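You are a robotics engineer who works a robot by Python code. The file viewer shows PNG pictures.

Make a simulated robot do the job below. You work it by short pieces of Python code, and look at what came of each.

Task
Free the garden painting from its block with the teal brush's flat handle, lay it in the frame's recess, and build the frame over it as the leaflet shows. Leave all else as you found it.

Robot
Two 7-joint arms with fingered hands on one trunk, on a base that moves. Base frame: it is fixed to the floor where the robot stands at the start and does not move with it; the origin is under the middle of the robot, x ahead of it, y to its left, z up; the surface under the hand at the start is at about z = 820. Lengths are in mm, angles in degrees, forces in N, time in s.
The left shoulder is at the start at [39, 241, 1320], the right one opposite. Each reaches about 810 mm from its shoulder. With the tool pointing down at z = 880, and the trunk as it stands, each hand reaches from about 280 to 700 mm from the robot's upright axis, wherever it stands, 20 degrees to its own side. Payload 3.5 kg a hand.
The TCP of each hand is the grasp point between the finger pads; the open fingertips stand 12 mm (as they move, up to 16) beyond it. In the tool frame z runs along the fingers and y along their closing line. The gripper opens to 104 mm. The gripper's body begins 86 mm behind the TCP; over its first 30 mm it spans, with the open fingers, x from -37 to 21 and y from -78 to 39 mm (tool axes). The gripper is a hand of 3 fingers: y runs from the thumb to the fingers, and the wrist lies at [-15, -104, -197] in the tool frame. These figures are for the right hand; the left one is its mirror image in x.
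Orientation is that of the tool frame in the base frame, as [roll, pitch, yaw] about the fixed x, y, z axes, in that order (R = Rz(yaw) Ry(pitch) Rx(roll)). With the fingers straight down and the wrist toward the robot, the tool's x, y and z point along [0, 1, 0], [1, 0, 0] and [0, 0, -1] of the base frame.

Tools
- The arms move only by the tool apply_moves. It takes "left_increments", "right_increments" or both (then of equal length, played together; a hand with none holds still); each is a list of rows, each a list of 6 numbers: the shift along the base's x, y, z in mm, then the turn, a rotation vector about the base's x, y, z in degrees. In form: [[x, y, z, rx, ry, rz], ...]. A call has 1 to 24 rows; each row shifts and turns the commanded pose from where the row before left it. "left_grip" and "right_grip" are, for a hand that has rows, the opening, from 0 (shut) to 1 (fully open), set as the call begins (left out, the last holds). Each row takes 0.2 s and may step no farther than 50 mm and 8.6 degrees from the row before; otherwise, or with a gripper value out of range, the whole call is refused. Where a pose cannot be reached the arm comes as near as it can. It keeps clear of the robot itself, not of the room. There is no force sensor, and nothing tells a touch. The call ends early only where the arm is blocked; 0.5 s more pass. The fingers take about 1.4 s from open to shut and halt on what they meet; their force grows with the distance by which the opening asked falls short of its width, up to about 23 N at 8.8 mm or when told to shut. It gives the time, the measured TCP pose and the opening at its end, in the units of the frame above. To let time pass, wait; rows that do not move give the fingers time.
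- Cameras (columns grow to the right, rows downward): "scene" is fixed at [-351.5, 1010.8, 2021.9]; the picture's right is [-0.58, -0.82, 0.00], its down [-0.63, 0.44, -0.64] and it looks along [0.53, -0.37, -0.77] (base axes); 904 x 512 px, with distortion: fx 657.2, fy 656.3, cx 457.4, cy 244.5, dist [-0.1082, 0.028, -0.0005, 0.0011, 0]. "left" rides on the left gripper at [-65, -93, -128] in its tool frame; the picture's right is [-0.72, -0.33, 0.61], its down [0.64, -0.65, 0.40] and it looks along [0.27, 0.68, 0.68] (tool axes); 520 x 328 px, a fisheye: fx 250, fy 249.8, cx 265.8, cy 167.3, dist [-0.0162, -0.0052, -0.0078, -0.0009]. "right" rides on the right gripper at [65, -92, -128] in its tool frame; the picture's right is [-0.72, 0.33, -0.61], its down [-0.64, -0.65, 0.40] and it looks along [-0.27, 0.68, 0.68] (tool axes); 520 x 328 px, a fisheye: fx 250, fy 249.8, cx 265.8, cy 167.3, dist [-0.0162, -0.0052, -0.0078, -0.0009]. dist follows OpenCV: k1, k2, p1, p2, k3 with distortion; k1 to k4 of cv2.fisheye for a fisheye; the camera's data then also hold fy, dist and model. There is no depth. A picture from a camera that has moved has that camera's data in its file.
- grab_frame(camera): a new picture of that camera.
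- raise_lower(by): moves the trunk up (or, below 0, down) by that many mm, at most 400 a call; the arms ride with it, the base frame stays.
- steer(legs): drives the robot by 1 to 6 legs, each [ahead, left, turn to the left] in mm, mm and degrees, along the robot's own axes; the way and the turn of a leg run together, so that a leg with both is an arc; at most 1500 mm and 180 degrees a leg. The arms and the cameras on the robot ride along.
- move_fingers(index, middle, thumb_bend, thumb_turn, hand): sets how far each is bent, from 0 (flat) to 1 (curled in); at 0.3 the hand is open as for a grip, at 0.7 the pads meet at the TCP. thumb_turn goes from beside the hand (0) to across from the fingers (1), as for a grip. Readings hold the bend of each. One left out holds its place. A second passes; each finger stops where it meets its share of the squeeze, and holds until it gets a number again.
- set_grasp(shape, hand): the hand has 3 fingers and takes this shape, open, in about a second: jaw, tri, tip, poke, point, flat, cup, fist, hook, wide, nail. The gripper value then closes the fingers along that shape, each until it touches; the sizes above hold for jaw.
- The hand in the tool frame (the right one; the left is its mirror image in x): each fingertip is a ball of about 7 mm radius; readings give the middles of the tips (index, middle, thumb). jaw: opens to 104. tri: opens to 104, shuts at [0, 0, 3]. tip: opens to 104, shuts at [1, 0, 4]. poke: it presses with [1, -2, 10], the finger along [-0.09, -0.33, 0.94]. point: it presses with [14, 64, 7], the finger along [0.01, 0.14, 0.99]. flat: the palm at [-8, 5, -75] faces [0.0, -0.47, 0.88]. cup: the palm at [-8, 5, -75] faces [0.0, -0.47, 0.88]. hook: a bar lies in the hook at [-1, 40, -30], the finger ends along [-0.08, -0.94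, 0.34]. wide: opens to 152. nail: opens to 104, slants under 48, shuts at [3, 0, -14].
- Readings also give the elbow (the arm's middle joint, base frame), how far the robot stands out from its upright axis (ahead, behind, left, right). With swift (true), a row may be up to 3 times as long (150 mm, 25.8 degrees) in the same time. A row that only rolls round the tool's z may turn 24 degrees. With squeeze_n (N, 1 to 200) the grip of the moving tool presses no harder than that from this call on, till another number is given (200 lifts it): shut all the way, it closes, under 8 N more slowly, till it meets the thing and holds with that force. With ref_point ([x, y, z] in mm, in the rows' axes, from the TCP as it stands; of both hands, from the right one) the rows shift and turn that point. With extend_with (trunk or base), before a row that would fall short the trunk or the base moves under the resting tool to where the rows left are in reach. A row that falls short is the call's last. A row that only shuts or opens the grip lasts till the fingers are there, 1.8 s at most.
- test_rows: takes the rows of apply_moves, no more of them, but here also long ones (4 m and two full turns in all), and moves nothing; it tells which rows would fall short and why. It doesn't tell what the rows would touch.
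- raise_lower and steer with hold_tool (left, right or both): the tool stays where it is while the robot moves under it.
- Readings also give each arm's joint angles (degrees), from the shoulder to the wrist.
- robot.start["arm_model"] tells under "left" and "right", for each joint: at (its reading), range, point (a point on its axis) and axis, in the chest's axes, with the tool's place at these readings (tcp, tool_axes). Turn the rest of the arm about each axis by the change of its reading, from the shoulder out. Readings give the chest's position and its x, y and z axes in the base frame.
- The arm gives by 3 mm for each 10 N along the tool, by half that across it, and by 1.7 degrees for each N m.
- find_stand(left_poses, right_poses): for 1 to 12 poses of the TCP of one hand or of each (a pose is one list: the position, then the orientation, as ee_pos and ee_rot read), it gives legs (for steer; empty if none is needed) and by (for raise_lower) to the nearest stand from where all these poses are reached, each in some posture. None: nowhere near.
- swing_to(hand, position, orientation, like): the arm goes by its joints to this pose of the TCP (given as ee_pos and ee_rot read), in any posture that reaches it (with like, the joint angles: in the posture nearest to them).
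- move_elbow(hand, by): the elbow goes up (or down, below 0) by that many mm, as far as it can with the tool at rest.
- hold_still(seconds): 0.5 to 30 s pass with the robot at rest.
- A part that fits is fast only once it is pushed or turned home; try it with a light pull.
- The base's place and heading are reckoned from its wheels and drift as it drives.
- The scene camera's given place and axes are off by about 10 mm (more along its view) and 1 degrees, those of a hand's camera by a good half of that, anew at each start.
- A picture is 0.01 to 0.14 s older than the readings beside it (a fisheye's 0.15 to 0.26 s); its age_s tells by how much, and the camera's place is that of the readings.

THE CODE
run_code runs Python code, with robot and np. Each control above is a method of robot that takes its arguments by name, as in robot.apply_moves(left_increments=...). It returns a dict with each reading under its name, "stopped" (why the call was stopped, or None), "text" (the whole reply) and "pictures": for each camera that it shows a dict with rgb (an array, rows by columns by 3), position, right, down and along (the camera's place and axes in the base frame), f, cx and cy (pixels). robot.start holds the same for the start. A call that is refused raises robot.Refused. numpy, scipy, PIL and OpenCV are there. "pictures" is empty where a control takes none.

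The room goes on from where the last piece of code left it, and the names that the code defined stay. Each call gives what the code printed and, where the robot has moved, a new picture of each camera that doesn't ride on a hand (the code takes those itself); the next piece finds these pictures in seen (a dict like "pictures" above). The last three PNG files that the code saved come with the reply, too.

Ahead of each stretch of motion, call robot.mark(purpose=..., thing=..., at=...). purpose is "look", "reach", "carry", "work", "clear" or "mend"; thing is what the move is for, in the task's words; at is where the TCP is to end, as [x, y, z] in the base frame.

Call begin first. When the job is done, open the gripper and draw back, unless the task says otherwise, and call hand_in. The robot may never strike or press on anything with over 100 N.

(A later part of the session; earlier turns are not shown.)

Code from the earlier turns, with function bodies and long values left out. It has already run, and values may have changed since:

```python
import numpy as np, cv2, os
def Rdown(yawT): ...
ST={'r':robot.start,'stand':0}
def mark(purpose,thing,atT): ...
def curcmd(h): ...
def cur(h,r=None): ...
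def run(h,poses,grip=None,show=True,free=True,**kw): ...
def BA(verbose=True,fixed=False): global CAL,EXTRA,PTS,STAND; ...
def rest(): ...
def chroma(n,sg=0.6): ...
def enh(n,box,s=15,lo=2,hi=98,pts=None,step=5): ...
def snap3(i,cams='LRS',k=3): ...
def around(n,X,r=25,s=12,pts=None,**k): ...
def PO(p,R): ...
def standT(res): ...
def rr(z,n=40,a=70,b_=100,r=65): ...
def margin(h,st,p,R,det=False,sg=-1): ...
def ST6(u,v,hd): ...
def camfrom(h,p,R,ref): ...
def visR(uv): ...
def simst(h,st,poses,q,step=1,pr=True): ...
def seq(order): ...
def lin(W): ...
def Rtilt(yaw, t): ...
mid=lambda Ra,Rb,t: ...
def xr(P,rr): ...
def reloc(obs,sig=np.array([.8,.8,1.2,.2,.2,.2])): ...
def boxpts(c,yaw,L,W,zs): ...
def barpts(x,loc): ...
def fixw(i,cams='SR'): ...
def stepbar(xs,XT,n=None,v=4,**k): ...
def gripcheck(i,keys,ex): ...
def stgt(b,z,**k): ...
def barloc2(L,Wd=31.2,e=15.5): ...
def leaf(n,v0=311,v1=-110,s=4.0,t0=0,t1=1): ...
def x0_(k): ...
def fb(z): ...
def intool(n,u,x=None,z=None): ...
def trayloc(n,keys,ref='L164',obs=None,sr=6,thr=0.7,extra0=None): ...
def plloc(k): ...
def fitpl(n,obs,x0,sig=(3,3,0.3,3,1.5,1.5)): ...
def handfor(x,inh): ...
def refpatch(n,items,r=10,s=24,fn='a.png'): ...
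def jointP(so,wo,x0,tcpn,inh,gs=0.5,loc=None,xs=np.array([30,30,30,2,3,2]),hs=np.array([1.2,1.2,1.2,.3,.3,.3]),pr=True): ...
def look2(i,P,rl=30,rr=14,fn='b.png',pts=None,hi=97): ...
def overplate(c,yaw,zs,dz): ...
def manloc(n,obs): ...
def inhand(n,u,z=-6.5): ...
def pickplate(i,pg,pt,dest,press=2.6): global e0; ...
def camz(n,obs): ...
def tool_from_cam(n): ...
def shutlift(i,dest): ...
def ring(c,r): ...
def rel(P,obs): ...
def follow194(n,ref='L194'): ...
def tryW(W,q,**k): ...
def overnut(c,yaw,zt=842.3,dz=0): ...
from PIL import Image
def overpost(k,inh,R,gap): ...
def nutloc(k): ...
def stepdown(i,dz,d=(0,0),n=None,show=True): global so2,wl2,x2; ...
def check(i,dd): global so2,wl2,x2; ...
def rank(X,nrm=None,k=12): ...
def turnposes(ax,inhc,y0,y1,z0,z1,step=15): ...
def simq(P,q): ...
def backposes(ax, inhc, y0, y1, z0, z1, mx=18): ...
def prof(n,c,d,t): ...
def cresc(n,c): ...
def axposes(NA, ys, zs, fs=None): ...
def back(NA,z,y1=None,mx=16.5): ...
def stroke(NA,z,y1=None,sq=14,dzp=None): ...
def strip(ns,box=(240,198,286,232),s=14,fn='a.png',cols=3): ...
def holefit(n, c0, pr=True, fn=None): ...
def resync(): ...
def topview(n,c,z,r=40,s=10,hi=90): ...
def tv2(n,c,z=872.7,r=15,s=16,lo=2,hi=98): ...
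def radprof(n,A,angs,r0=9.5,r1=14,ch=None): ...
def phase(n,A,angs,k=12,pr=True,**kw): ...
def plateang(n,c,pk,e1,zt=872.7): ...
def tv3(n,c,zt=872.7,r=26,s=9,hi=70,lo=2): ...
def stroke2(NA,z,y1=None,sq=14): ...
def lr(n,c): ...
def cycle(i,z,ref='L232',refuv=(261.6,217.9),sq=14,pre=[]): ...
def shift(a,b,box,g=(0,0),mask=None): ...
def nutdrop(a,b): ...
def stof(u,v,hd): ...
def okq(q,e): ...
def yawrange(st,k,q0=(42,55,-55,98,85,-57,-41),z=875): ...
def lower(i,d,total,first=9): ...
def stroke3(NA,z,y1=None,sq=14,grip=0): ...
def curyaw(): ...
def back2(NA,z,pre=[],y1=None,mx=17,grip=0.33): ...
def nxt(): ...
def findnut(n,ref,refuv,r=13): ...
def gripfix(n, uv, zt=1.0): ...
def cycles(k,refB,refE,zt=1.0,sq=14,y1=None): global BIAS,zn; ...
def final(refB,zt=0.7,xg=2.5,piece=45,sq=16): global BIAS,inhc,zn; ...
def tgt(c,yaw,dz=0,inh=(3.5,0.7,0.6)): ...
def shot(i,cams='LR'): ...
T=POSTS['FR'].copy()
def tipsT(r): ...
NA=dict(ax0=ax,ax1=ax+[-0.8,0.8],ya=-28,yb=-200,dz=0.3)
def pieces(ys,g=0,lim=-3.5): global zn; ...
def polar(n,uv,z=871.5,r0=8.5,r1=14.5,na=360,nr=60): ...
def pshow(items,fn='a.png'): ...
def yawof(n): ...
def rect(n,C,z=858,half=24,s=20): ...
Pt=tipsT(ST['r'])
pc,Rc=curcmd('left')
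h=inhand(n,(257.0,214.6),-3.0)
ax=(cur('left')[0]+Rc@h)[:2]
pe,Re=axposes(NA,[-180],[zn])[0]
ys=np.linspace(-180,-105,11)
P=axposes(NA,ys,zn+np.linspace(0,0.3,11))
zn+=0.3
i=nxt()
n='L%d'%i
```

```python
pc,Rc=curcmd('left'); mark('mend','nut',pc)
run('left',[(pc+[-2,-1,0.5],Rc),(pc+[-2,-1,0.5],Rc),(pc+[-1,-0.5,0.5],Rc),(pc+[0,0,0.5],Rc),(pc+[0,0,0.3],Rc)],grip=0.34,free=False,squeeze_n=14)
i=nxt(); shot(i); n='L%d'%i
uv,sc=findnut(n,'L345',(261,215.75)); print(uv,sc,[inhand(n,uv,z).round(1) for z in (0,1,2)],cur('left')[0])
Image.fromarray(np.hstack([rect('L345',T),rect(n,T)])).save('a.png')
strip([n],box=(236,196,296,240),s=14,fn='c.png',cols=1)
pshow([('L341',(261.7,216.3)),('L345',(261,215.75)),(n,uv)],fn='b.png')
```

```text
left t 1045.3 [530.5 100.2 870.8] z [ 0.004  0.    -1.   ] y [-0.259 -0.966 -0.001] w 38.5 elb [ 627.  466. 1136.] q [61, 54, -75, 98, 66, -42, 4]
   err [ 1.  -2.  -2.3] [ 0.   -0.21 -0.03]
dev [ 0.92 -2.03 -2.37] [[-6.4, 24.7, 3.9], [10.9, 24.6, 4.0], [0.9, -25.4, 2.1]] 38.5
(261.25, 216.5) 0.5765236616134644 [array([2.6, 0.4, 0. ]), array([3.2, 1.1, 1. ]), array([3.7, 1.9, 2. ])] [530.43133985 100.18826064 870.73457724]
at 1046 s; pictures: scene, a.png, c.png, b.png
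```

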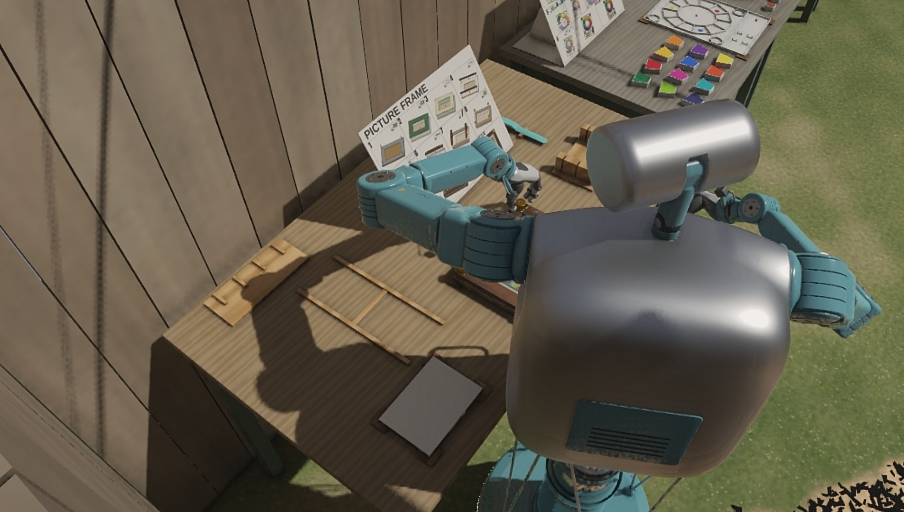

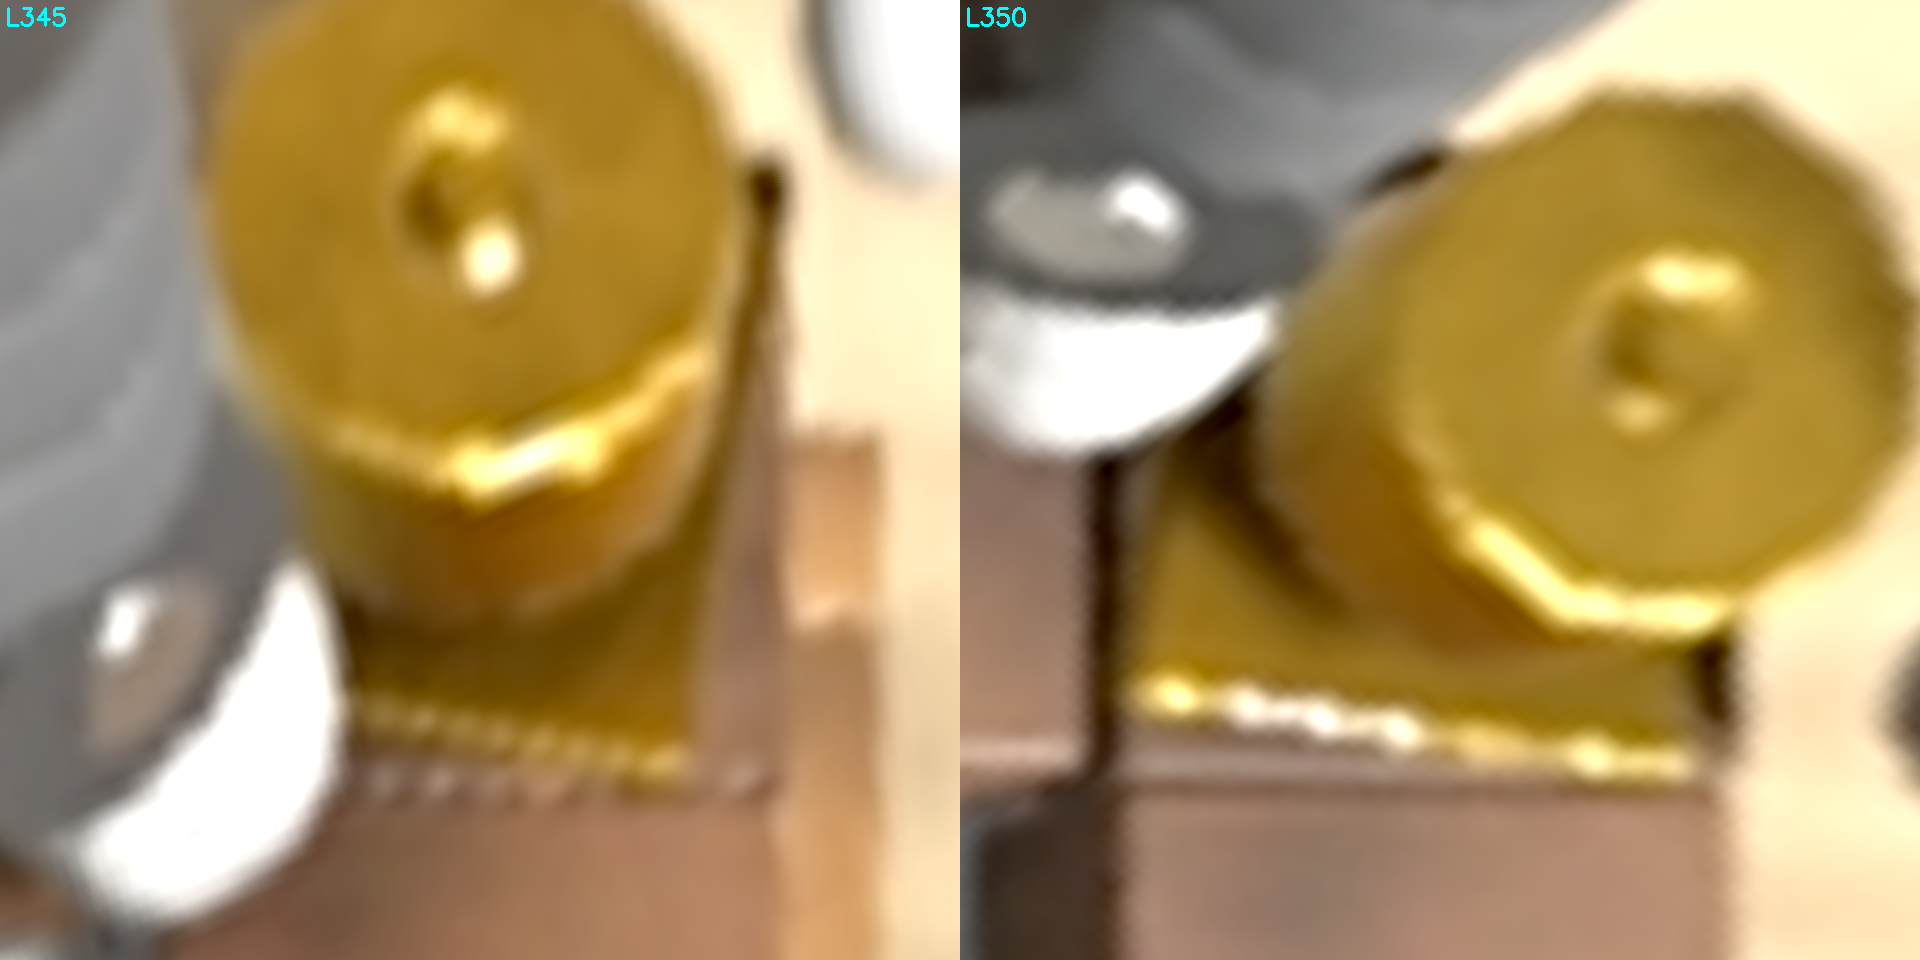

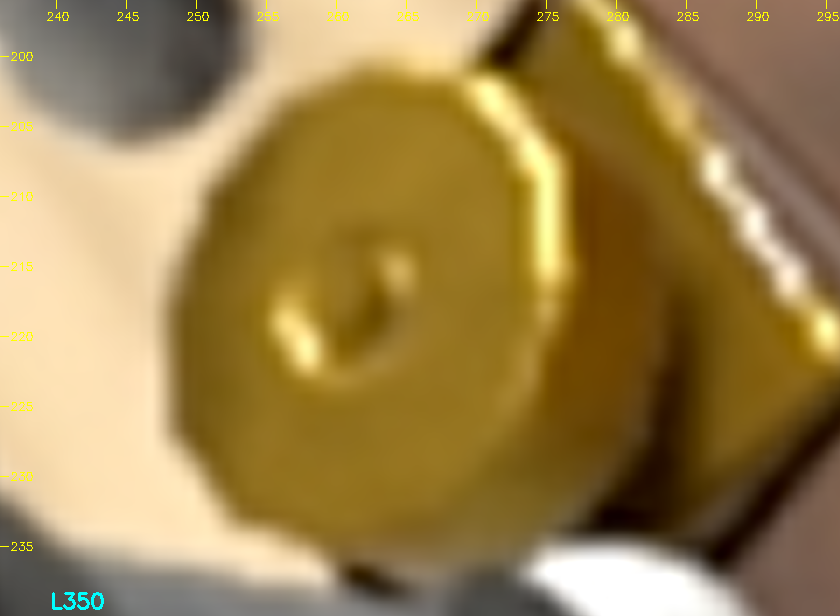

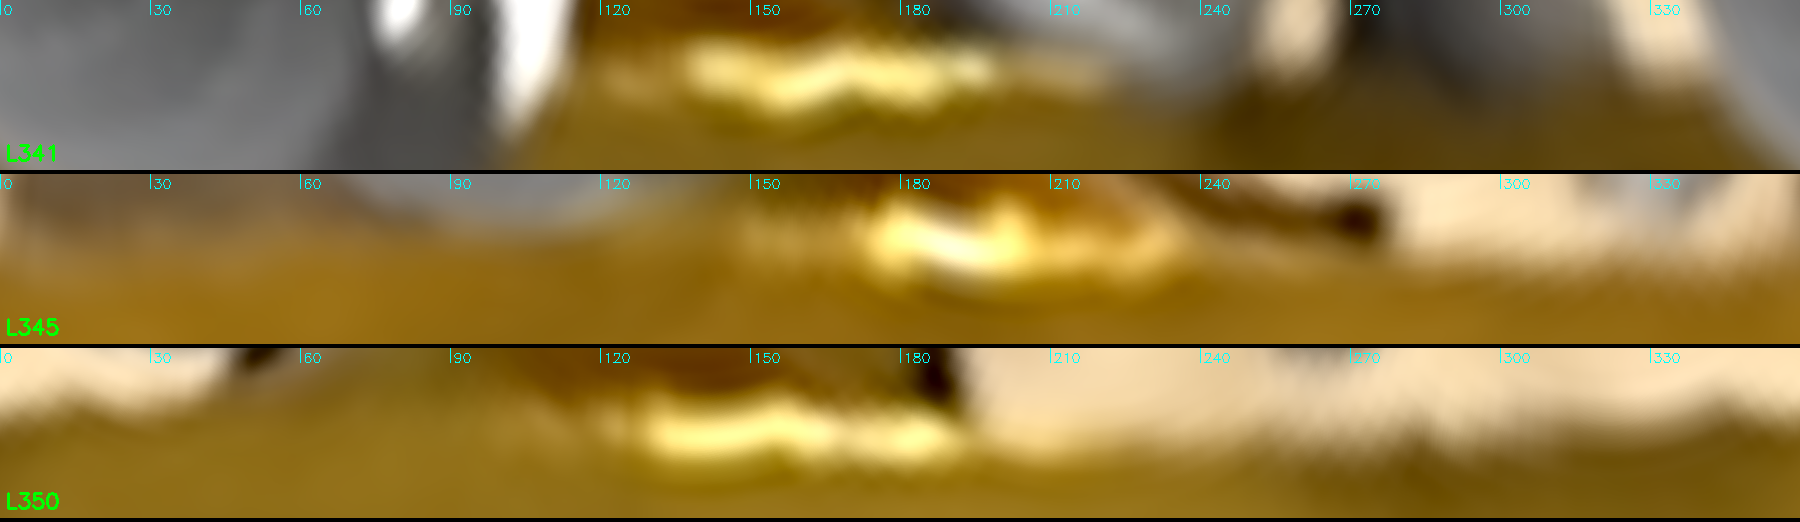

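```python
resync(); pc,Rc=curcmd('left'); print(pc)
NA['ax0']=np.array([532.9,101.0]); NA['ax1']=np.array([531.6,100.8])
ys=np.array([-110,-120,-134,-149,-163,-174,-180.]); P=axposes(NA,ys,[872.0,872.6,872.8,872.8,872.8,872.5,871.5])
pe=P[-1][0].copy(); pe[2]=868.0; P+=[(pe+[0,0,1.5],Rdown(-180)),(pe,Rdown(-180))]
mark('mend','corner plate',pe)
run('left',P,free=False)
i=nxt(); shot(i,'L'); n0='L%d'%i
run('left',[(pe,Rdown(-180))]*4,grip=0.19,free=False,squeeze_n=16)
i=nxt(); shot(i); n='L%d'%i; rn='R%d'%i
Image.fromarray(np.hstack([rect(n0,T),rect(n,T)])).save('a.png')
strip([n0,n],box=(230,185,300,245),s=14,fn='b.png',cols=2)
```

```text
[530.43133985 100.18826064 870.73457724]
left t 1048.1 [531.8 105.7 869.1] z [-0.008  0.001 -1.   ] y [-1.    -0.005  0.008] w 38.5 elb [ 577.  356. 1133.] q [70, 32, -74, 53, 109, -85, -102]
   err [-0.2  2.4  1.1] [0.08 0.43 0.3 ]
dev [-0.72  2.65  1.03] [[-6.4, 24.7, 3.9], [10.9, 24.6, 4.0], [0.0, -25.8, 2.2]] 38.5
left t 1050.7 [531.8 105.4 869.5] z [-0.007  0.001 -1.   ] y [-1.    -0.004  0.007] w 22.7 elb [ 577.  356. 1133.] q [70, 33, -74, 53, 109, -85, -102]
   err [-0.1  2.   1.5] [0.05 0.38 0.26]
dev [-0.2   2.    1.69] [[-6.0, 14.5, 3.1], [10.9, 17.3, 4.5], [0.3, -17.9, 3.3]] 20.2
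at 1051 s; pictures: scene, a.png, b.png
```

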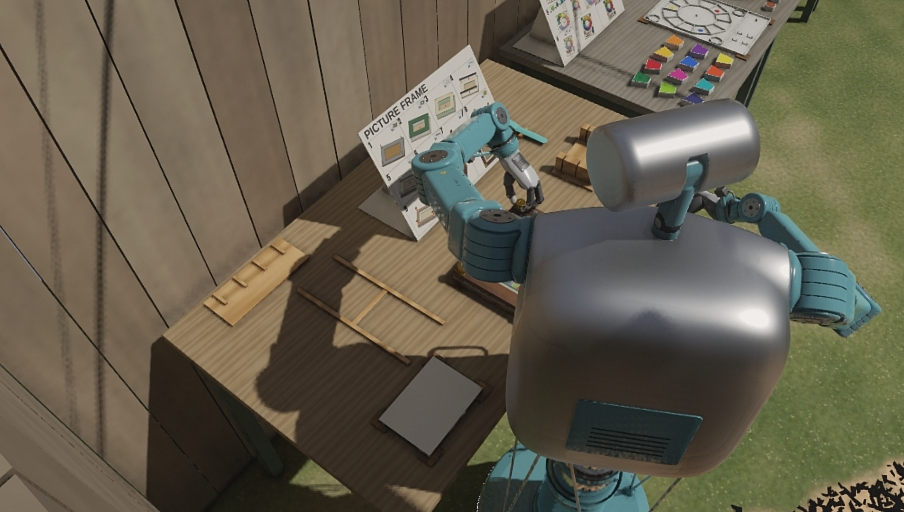

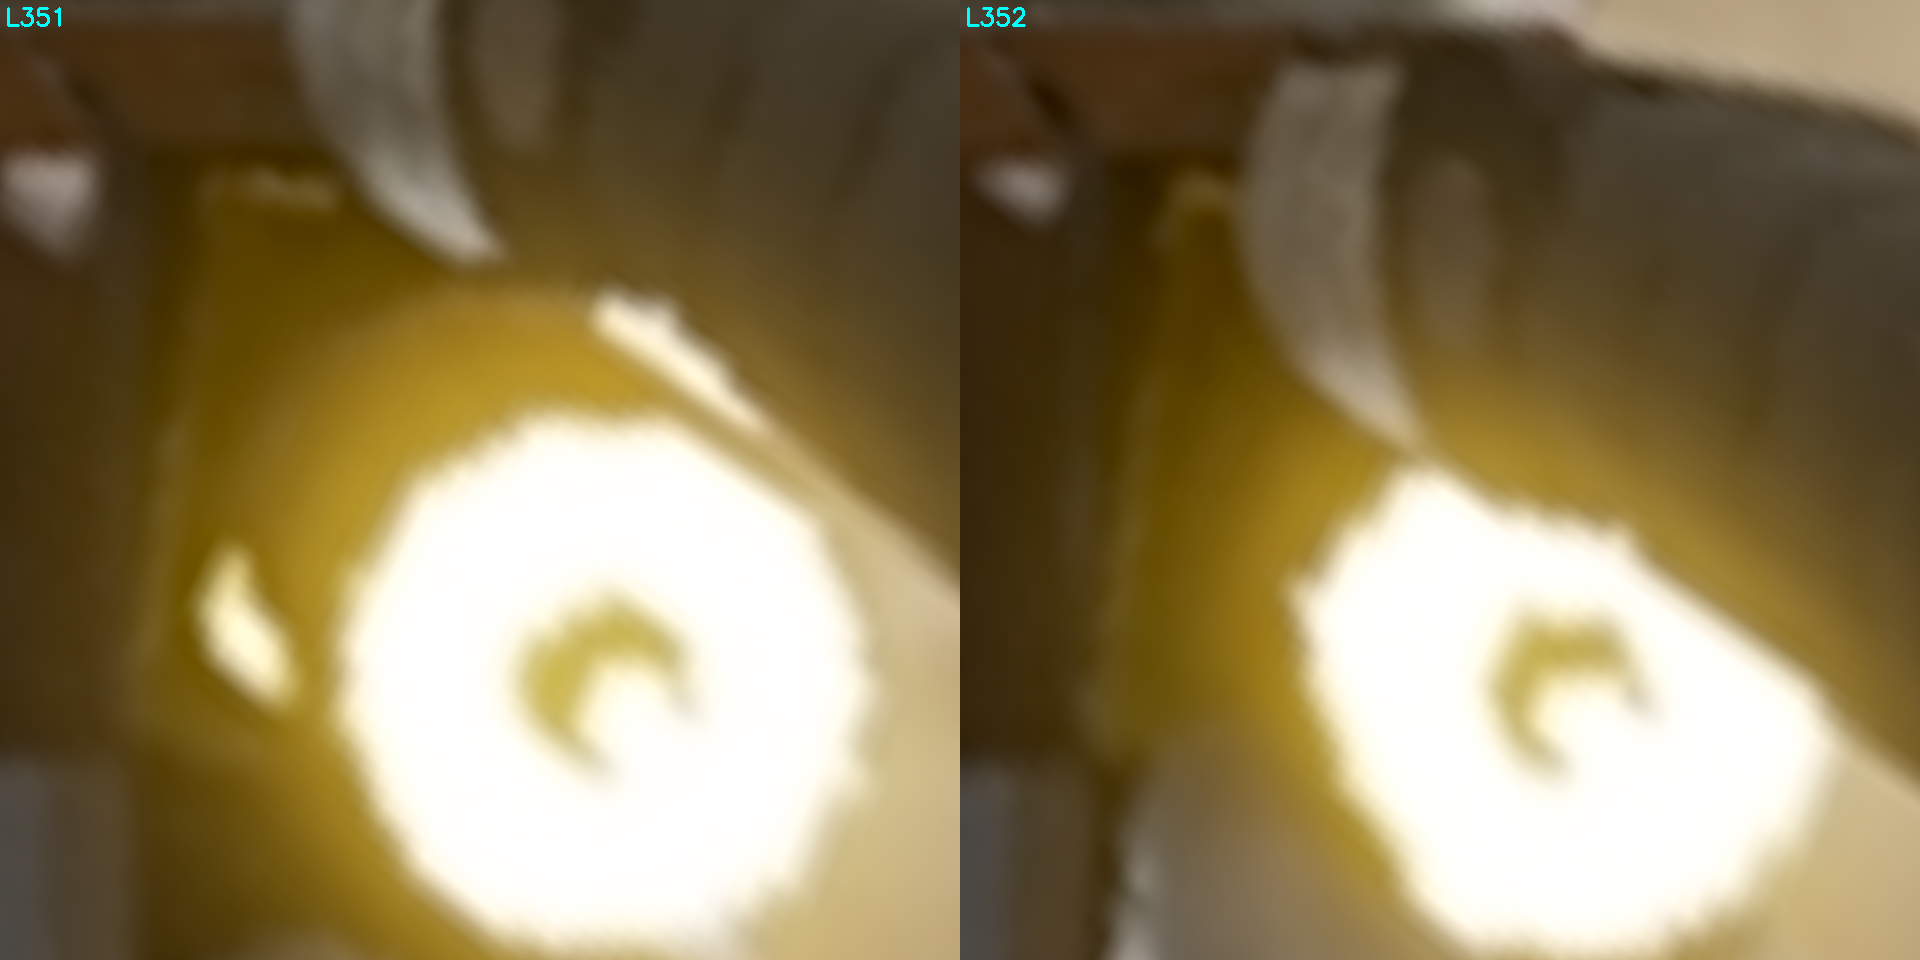

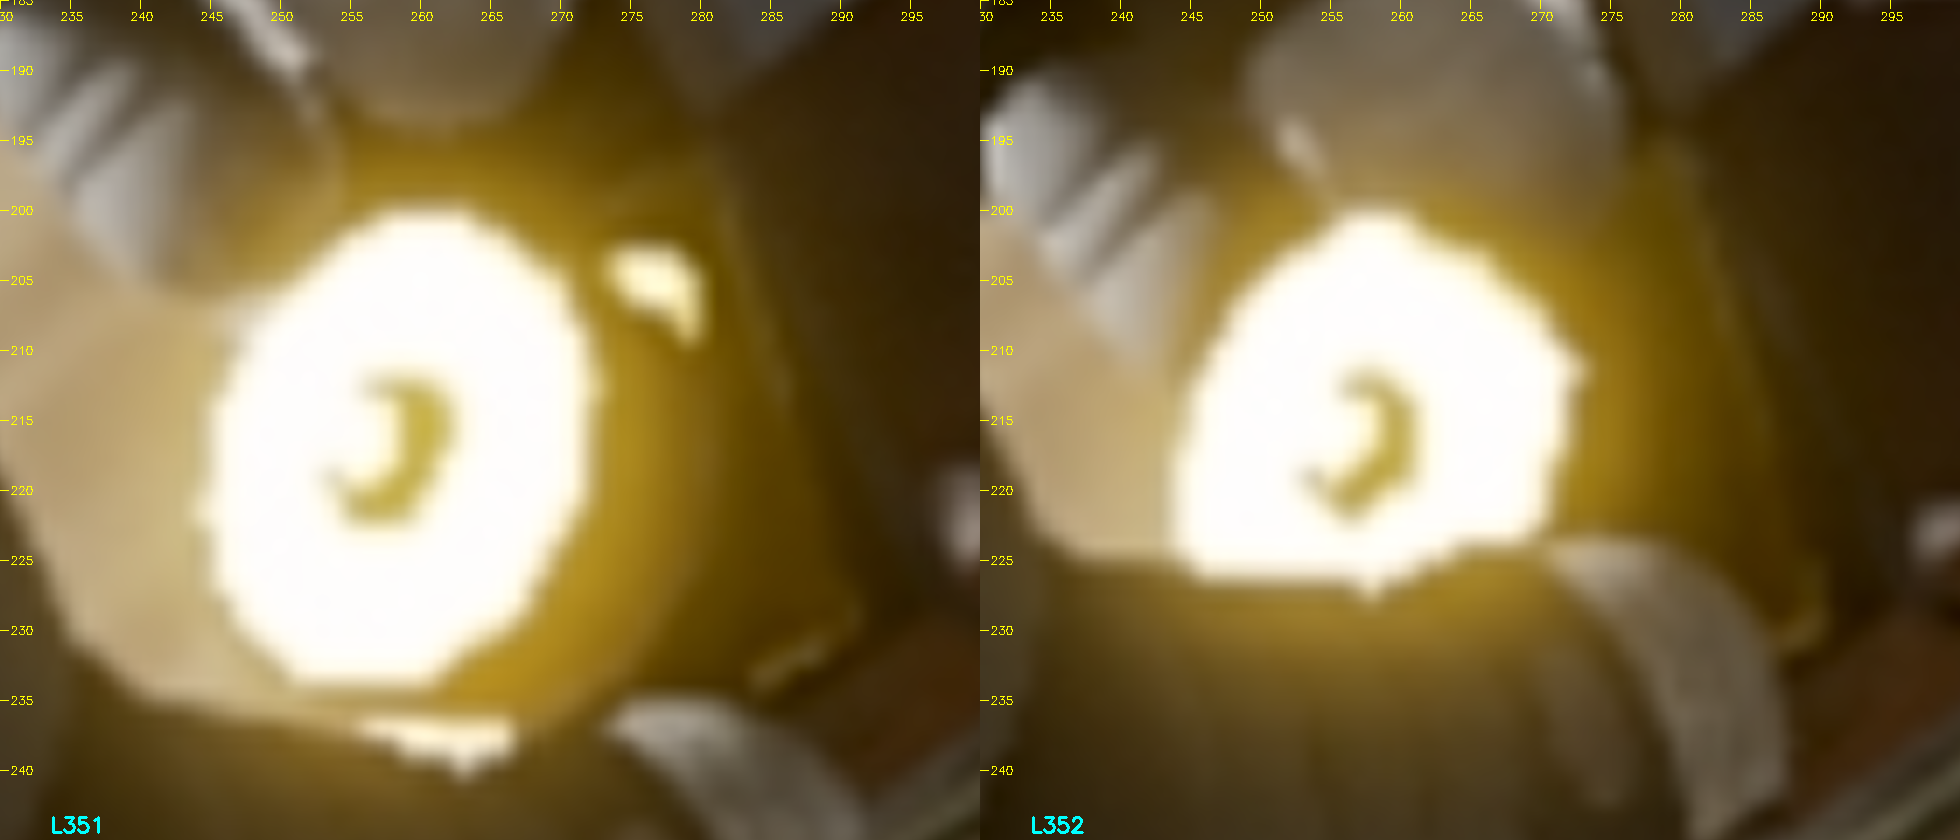

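```python
pc,Rc=curcmd('left'); h=np.array([3.6,0.2,0]); a=pc+Rc@h
P=[(pc,Rc),(pc,Rc)]+[(a-Rdown(y)@h,Rdown(y)) for y in (-178,-175.5,-173,-171)]
mark('mend','corner plate',P[-1][0])
run('left',P,grip=0.15,free=False,squeeze_n=14)
i=nxt(); shot(i); n1='L%d'%i
Image.fromarray(np.hstack([rect(n,T),rect(n1,T)])).save('a.png')
strip([n,n1],box=(230,185,300,245),s=14,fn='b.png',cols=2)
```

```text
left t 1052.9 [531.4 106.1 869.6] z [-0.006  0.    -1.   ] y [-0.988 -0.152  0.006] w 20.8 elb [ 591.  379. 1128.] q [68, 36, -72, 60, 108, -79, -93]
   err [0.  2.8 1.6] [ 0.02  0.36 -0.24]
dev [0.32 2.9  1.5 ] [[-5.7, 12.4, 3.4], [11.0, 20.6, 3.5], [2.2, -16.9, 3.2]] 20.4
at 1053 s; pictures: scene, a.png, b.png
```

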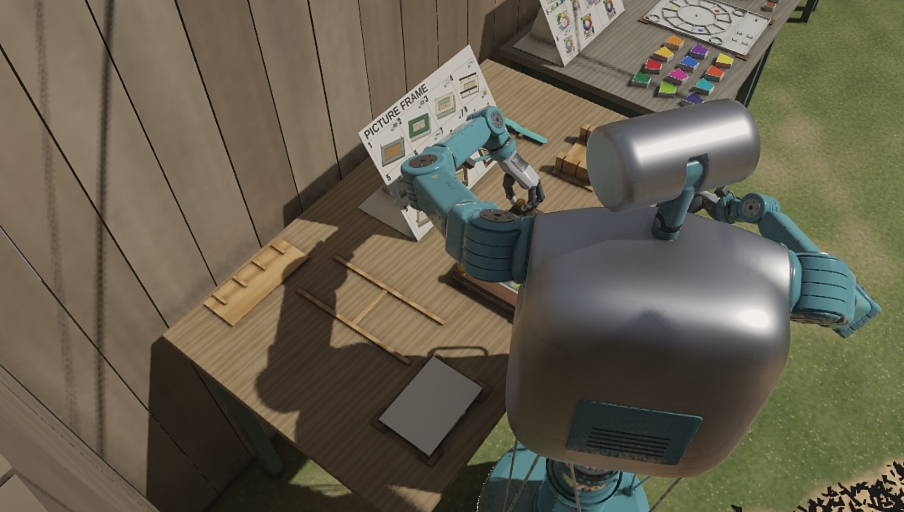

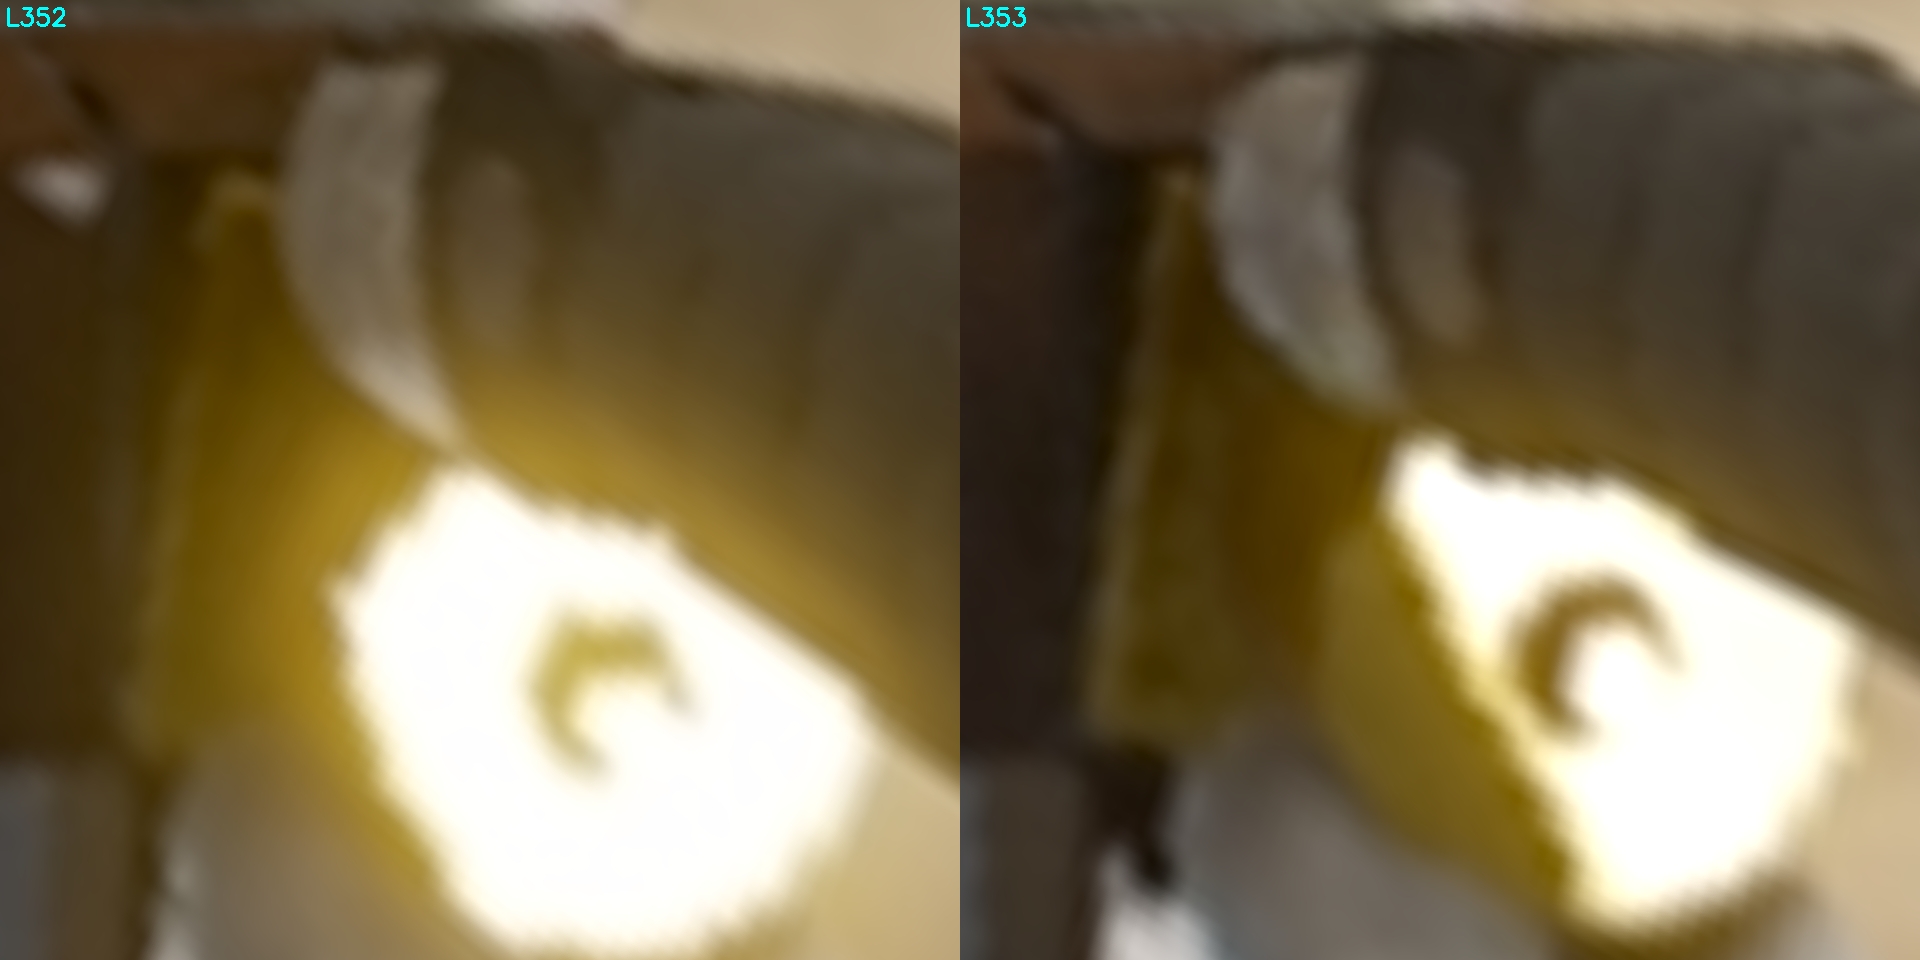

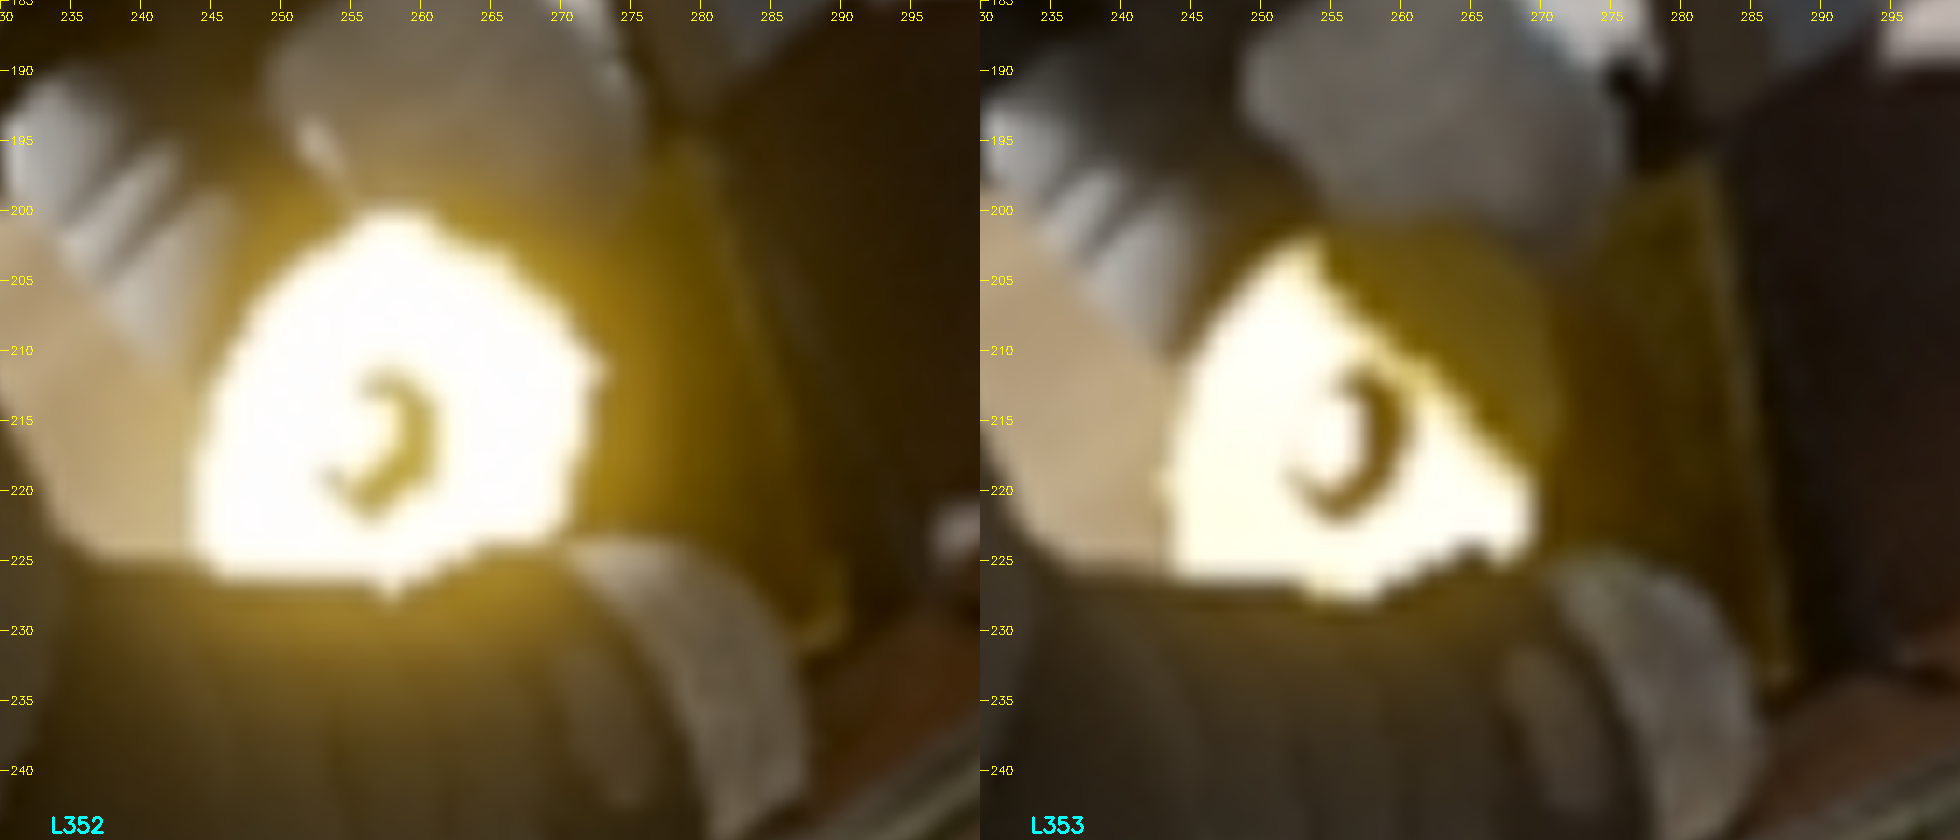

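```python
pc,Rc=curcmd('left'); print(pc,cur('left')[0])
# axis in commanded coordinates at this end of the stroke
h=inhand(n1,(256.5,216.7),-2.6); ax=(pc+Rc@h)[:2]; print(h,ax)
inhc=np.array([1.5,0.2,0]); NA['ax1']=ax+[0.2,0.5]; NA['ax0']=np.array([532.9,100.6]); zn=872.0
P=axposes(NA,[-174,-182,-191,-195],[870.6,871.6,zn,zn])
mark('mend','nut',P[-1][0])
run('left',[(pc+[0,0,1.2],Rc),(pc+[0,0,1.5],Rc),(pc+[0,0,1.8],Rc)]+P,grip=0.31,free=False)
i=nxt(); shot(i,'L'); n='L%d'%i
strip([n],box=(236,196,296,240),s=14,fn='a.png',cols=1)
```

```text
[531.38553638 103.31022073 868.        ] [531.704778   106.20921774 869.49872029]
[ 4.02658213  0.75057517 -2.6       ] [531.27409826  99.21579668]
left t 1055.1 [531.  102.9 873.6] z [-0.005  0.001 -1.   ] y [-0.966  0.257  0.005] w 31.4 elb [ 555.  322. 1137.] q [72, 25, -74, 42, 105, -95, -117]
   err [-1.1  1.8  1.6] [0.04 0.26 0.1 ]
dev [-1.1   1.69  1.87] [[-7.1, 22.9, 3.9], [11.5, 23.2, 4.4], [0.2, -24.3, 3.3]] 31.3
at 1056 s; pictures: scene, a.png
```

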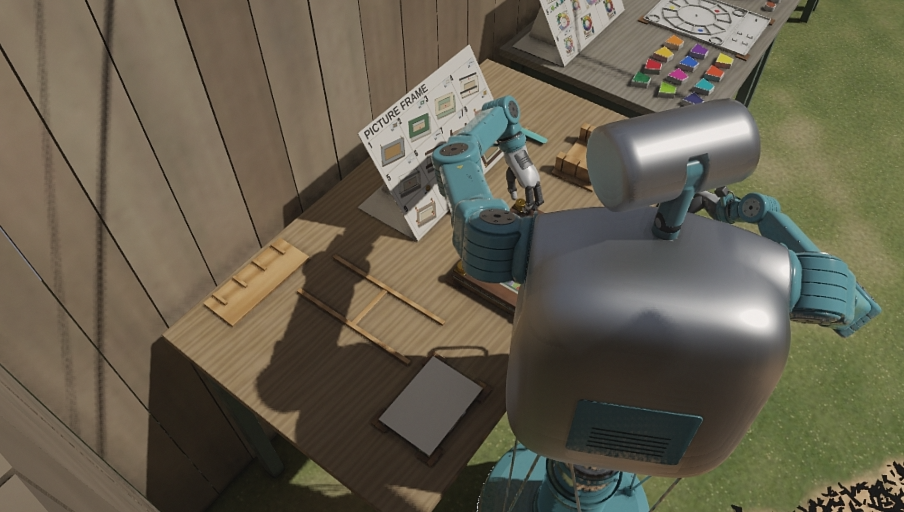

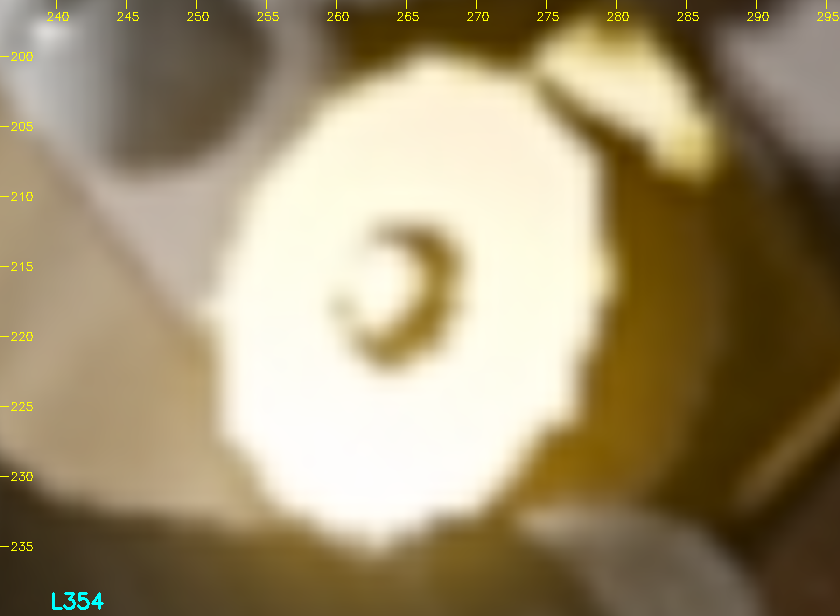

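```python
resync(); pc,Rc=curcmd('left'); h=inhand(n,(264.7,217),2.0); ax=(pc+Rc@h)[:2]; print(pc,h,ax)
NA['ax1']=ax; NA['ax0']=np.array([532.9,101.4]); zn=pc[2]-1.4
def unturn(ys,g=0,sq=14):
    out=[]
    for y in ys:
        y0=curyaw(); yy=np.linspace(y0,y,int(np.ceil(abs(y-y0)/8.3))+1); P=axposes(NA,yy,[zn]*len(yy))
        if g is None: P=P[1:]
        else: P=P[:1]+P
        mark('mend','nut',P[-1][0]); run('left',P,grip=g,free=False,squeeze_n=sq); g=None
        r=ST['r']; i=nxt(); snap3(i,'LR',k=4); EXTRA['L%d'%i]=EXTRA['L284']; EXTRA['R%d'%i]=EXTRA['R284']; out.append(i)
        print('   ',y,r['left_fingertips'],r['left_grip_width']); dv=cur('left')[0]-curcmd('left')[0]
        if r['left_grip_width']<12.5 or r['left_fingertips'][2][1]>-12.5 or abs(r['left_fingertips'][2][0])>5 or np.abs(dv).max()>3.5: print('GIVES'); break
    return out
out=unturn((-150,-105,-60))
strip(['L%d'%k for k in out],box=(236,196,296,240),s=11,fn='b.png',cols=3)
Image.fromarray(np.hstack([rect('L%d'%k,T,s=13) for k in out])).save('a.png')
```

```text
[530.99571478 102.82566729 873.87218693] [ 1.27852507 -0.36986134  2.        ] [531.01801442 101.49983818]
left t 1057.7 [530.7 102.6 871.9] z [-0.003  0.    -1.   ] y [-0.867 -0.499  0.003] w 18.2 elb [ 610.  418. 1128.] q [65, 44, -72, 73, 106, -63, -70]
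   err [-0.2 -0.3 -0.6] [ 0.01  0.2  -0.06]
    -150 [[-6.1, 14.0, 2.3], [11.0, 14.4, 4.1], [4.8, -16.8, 2.0]] 18.2
left t 1059.6 [526.1 103.  872. ] z [-0.007 -0.    -1.   ] y [-0.262 -0.965  0.002] w 13.0 elb [ 626.  466. 1141.] q [62, 54, -78, 98, 67, -40, 4]
   err [-4.6  0.9 -0.5] [-0.01  0.38 -0.19]
    -105 [[-7.0, 8.4, 3.1], [11.0, 14.4, 4.1], [-2.8, -14.8, 3.1]] 13.0
GIVES
at 1060 s; pictures: scene, b.png, a.png
```

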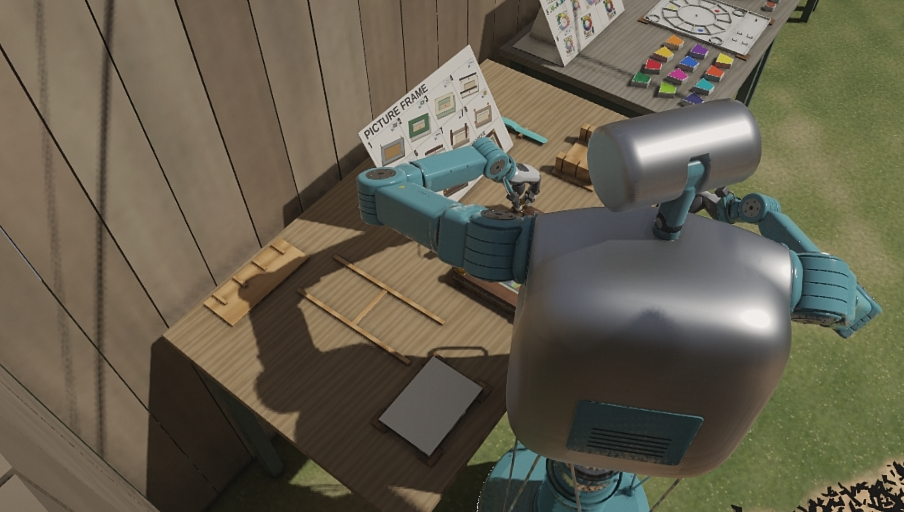

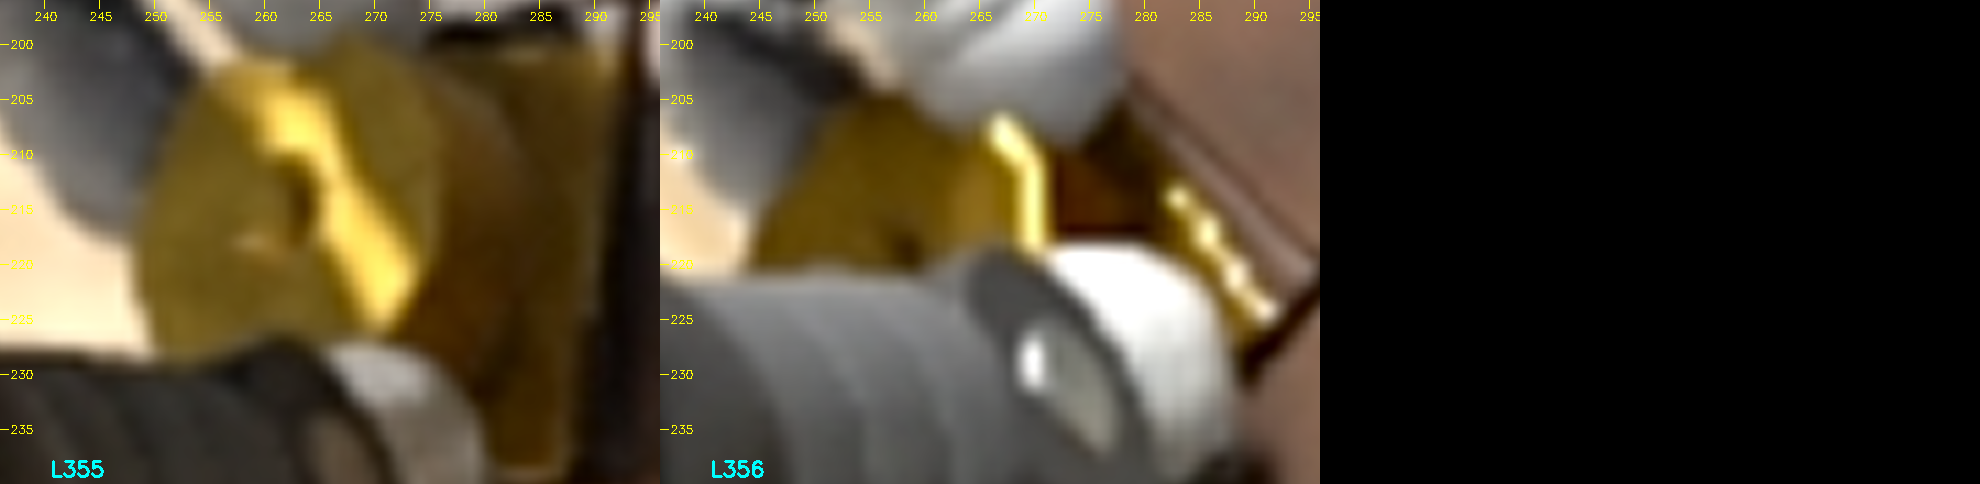

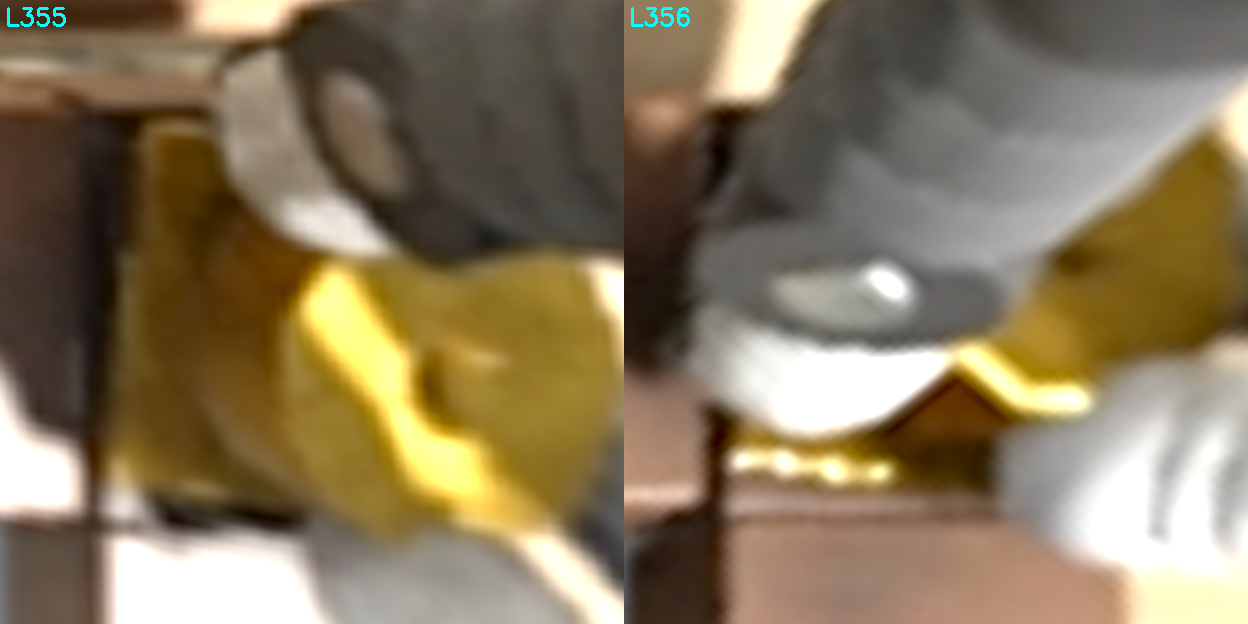

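```python
pc,Rc=curcmd('left'); mark('mend','nut',pc)
run('left',[(pc+[-1,0,0],Rc),(pc+[-1,0,0],Rc),(pc,Rc)],grip=0.33,free=False)
i=nxt(); shot(i); n='L%d'%i
uv,sc=findnut(n,'L350',(261.0,217.3)); print(uv,sc,[inhand(n,uv,z).round(1) for z in (0,1,2)],cur('left')[0])
Image.fromarray(np.hstack([rect('L350',T),rect(n,T)])).save('a.png')
pshow([('L350',(261.0,217.3)),(n,uv)],fn='b.png')
strip(['L350',n],box=(236,196,296,240),s=14,fn='c.png',cols=2)
```

```text
left t 1061.3 [531.7 101.1 872.2] z [ 0.001 -0.001 -1.   ] y [-0.256 -0.967  0.001] w 34.5 elb [ 626.  466. 1141.] q [63, 54, -78, 98, 66, -40, 4]
   err [ 1.  -0.9 -0.2] [-0.05 -0.05  0.18]
dev [ 0.89 -0.58 -0.68] [[-6.1, 24.1, 3.6], [10.6, 23.8, 3.9], [-0.2, -25.4, 3.3]] 34.5
(261.5, 215.0) 0.5754797458648682 [array([0.9, 0.2, 0. ]), array([1.4, 0.9, 1. ]), array([2. , 1.7, 2. ])] [531.54866607 101.45016642 871.79681039]
at 1062 s; pictures: scene, a.png, b.png, c.png
```

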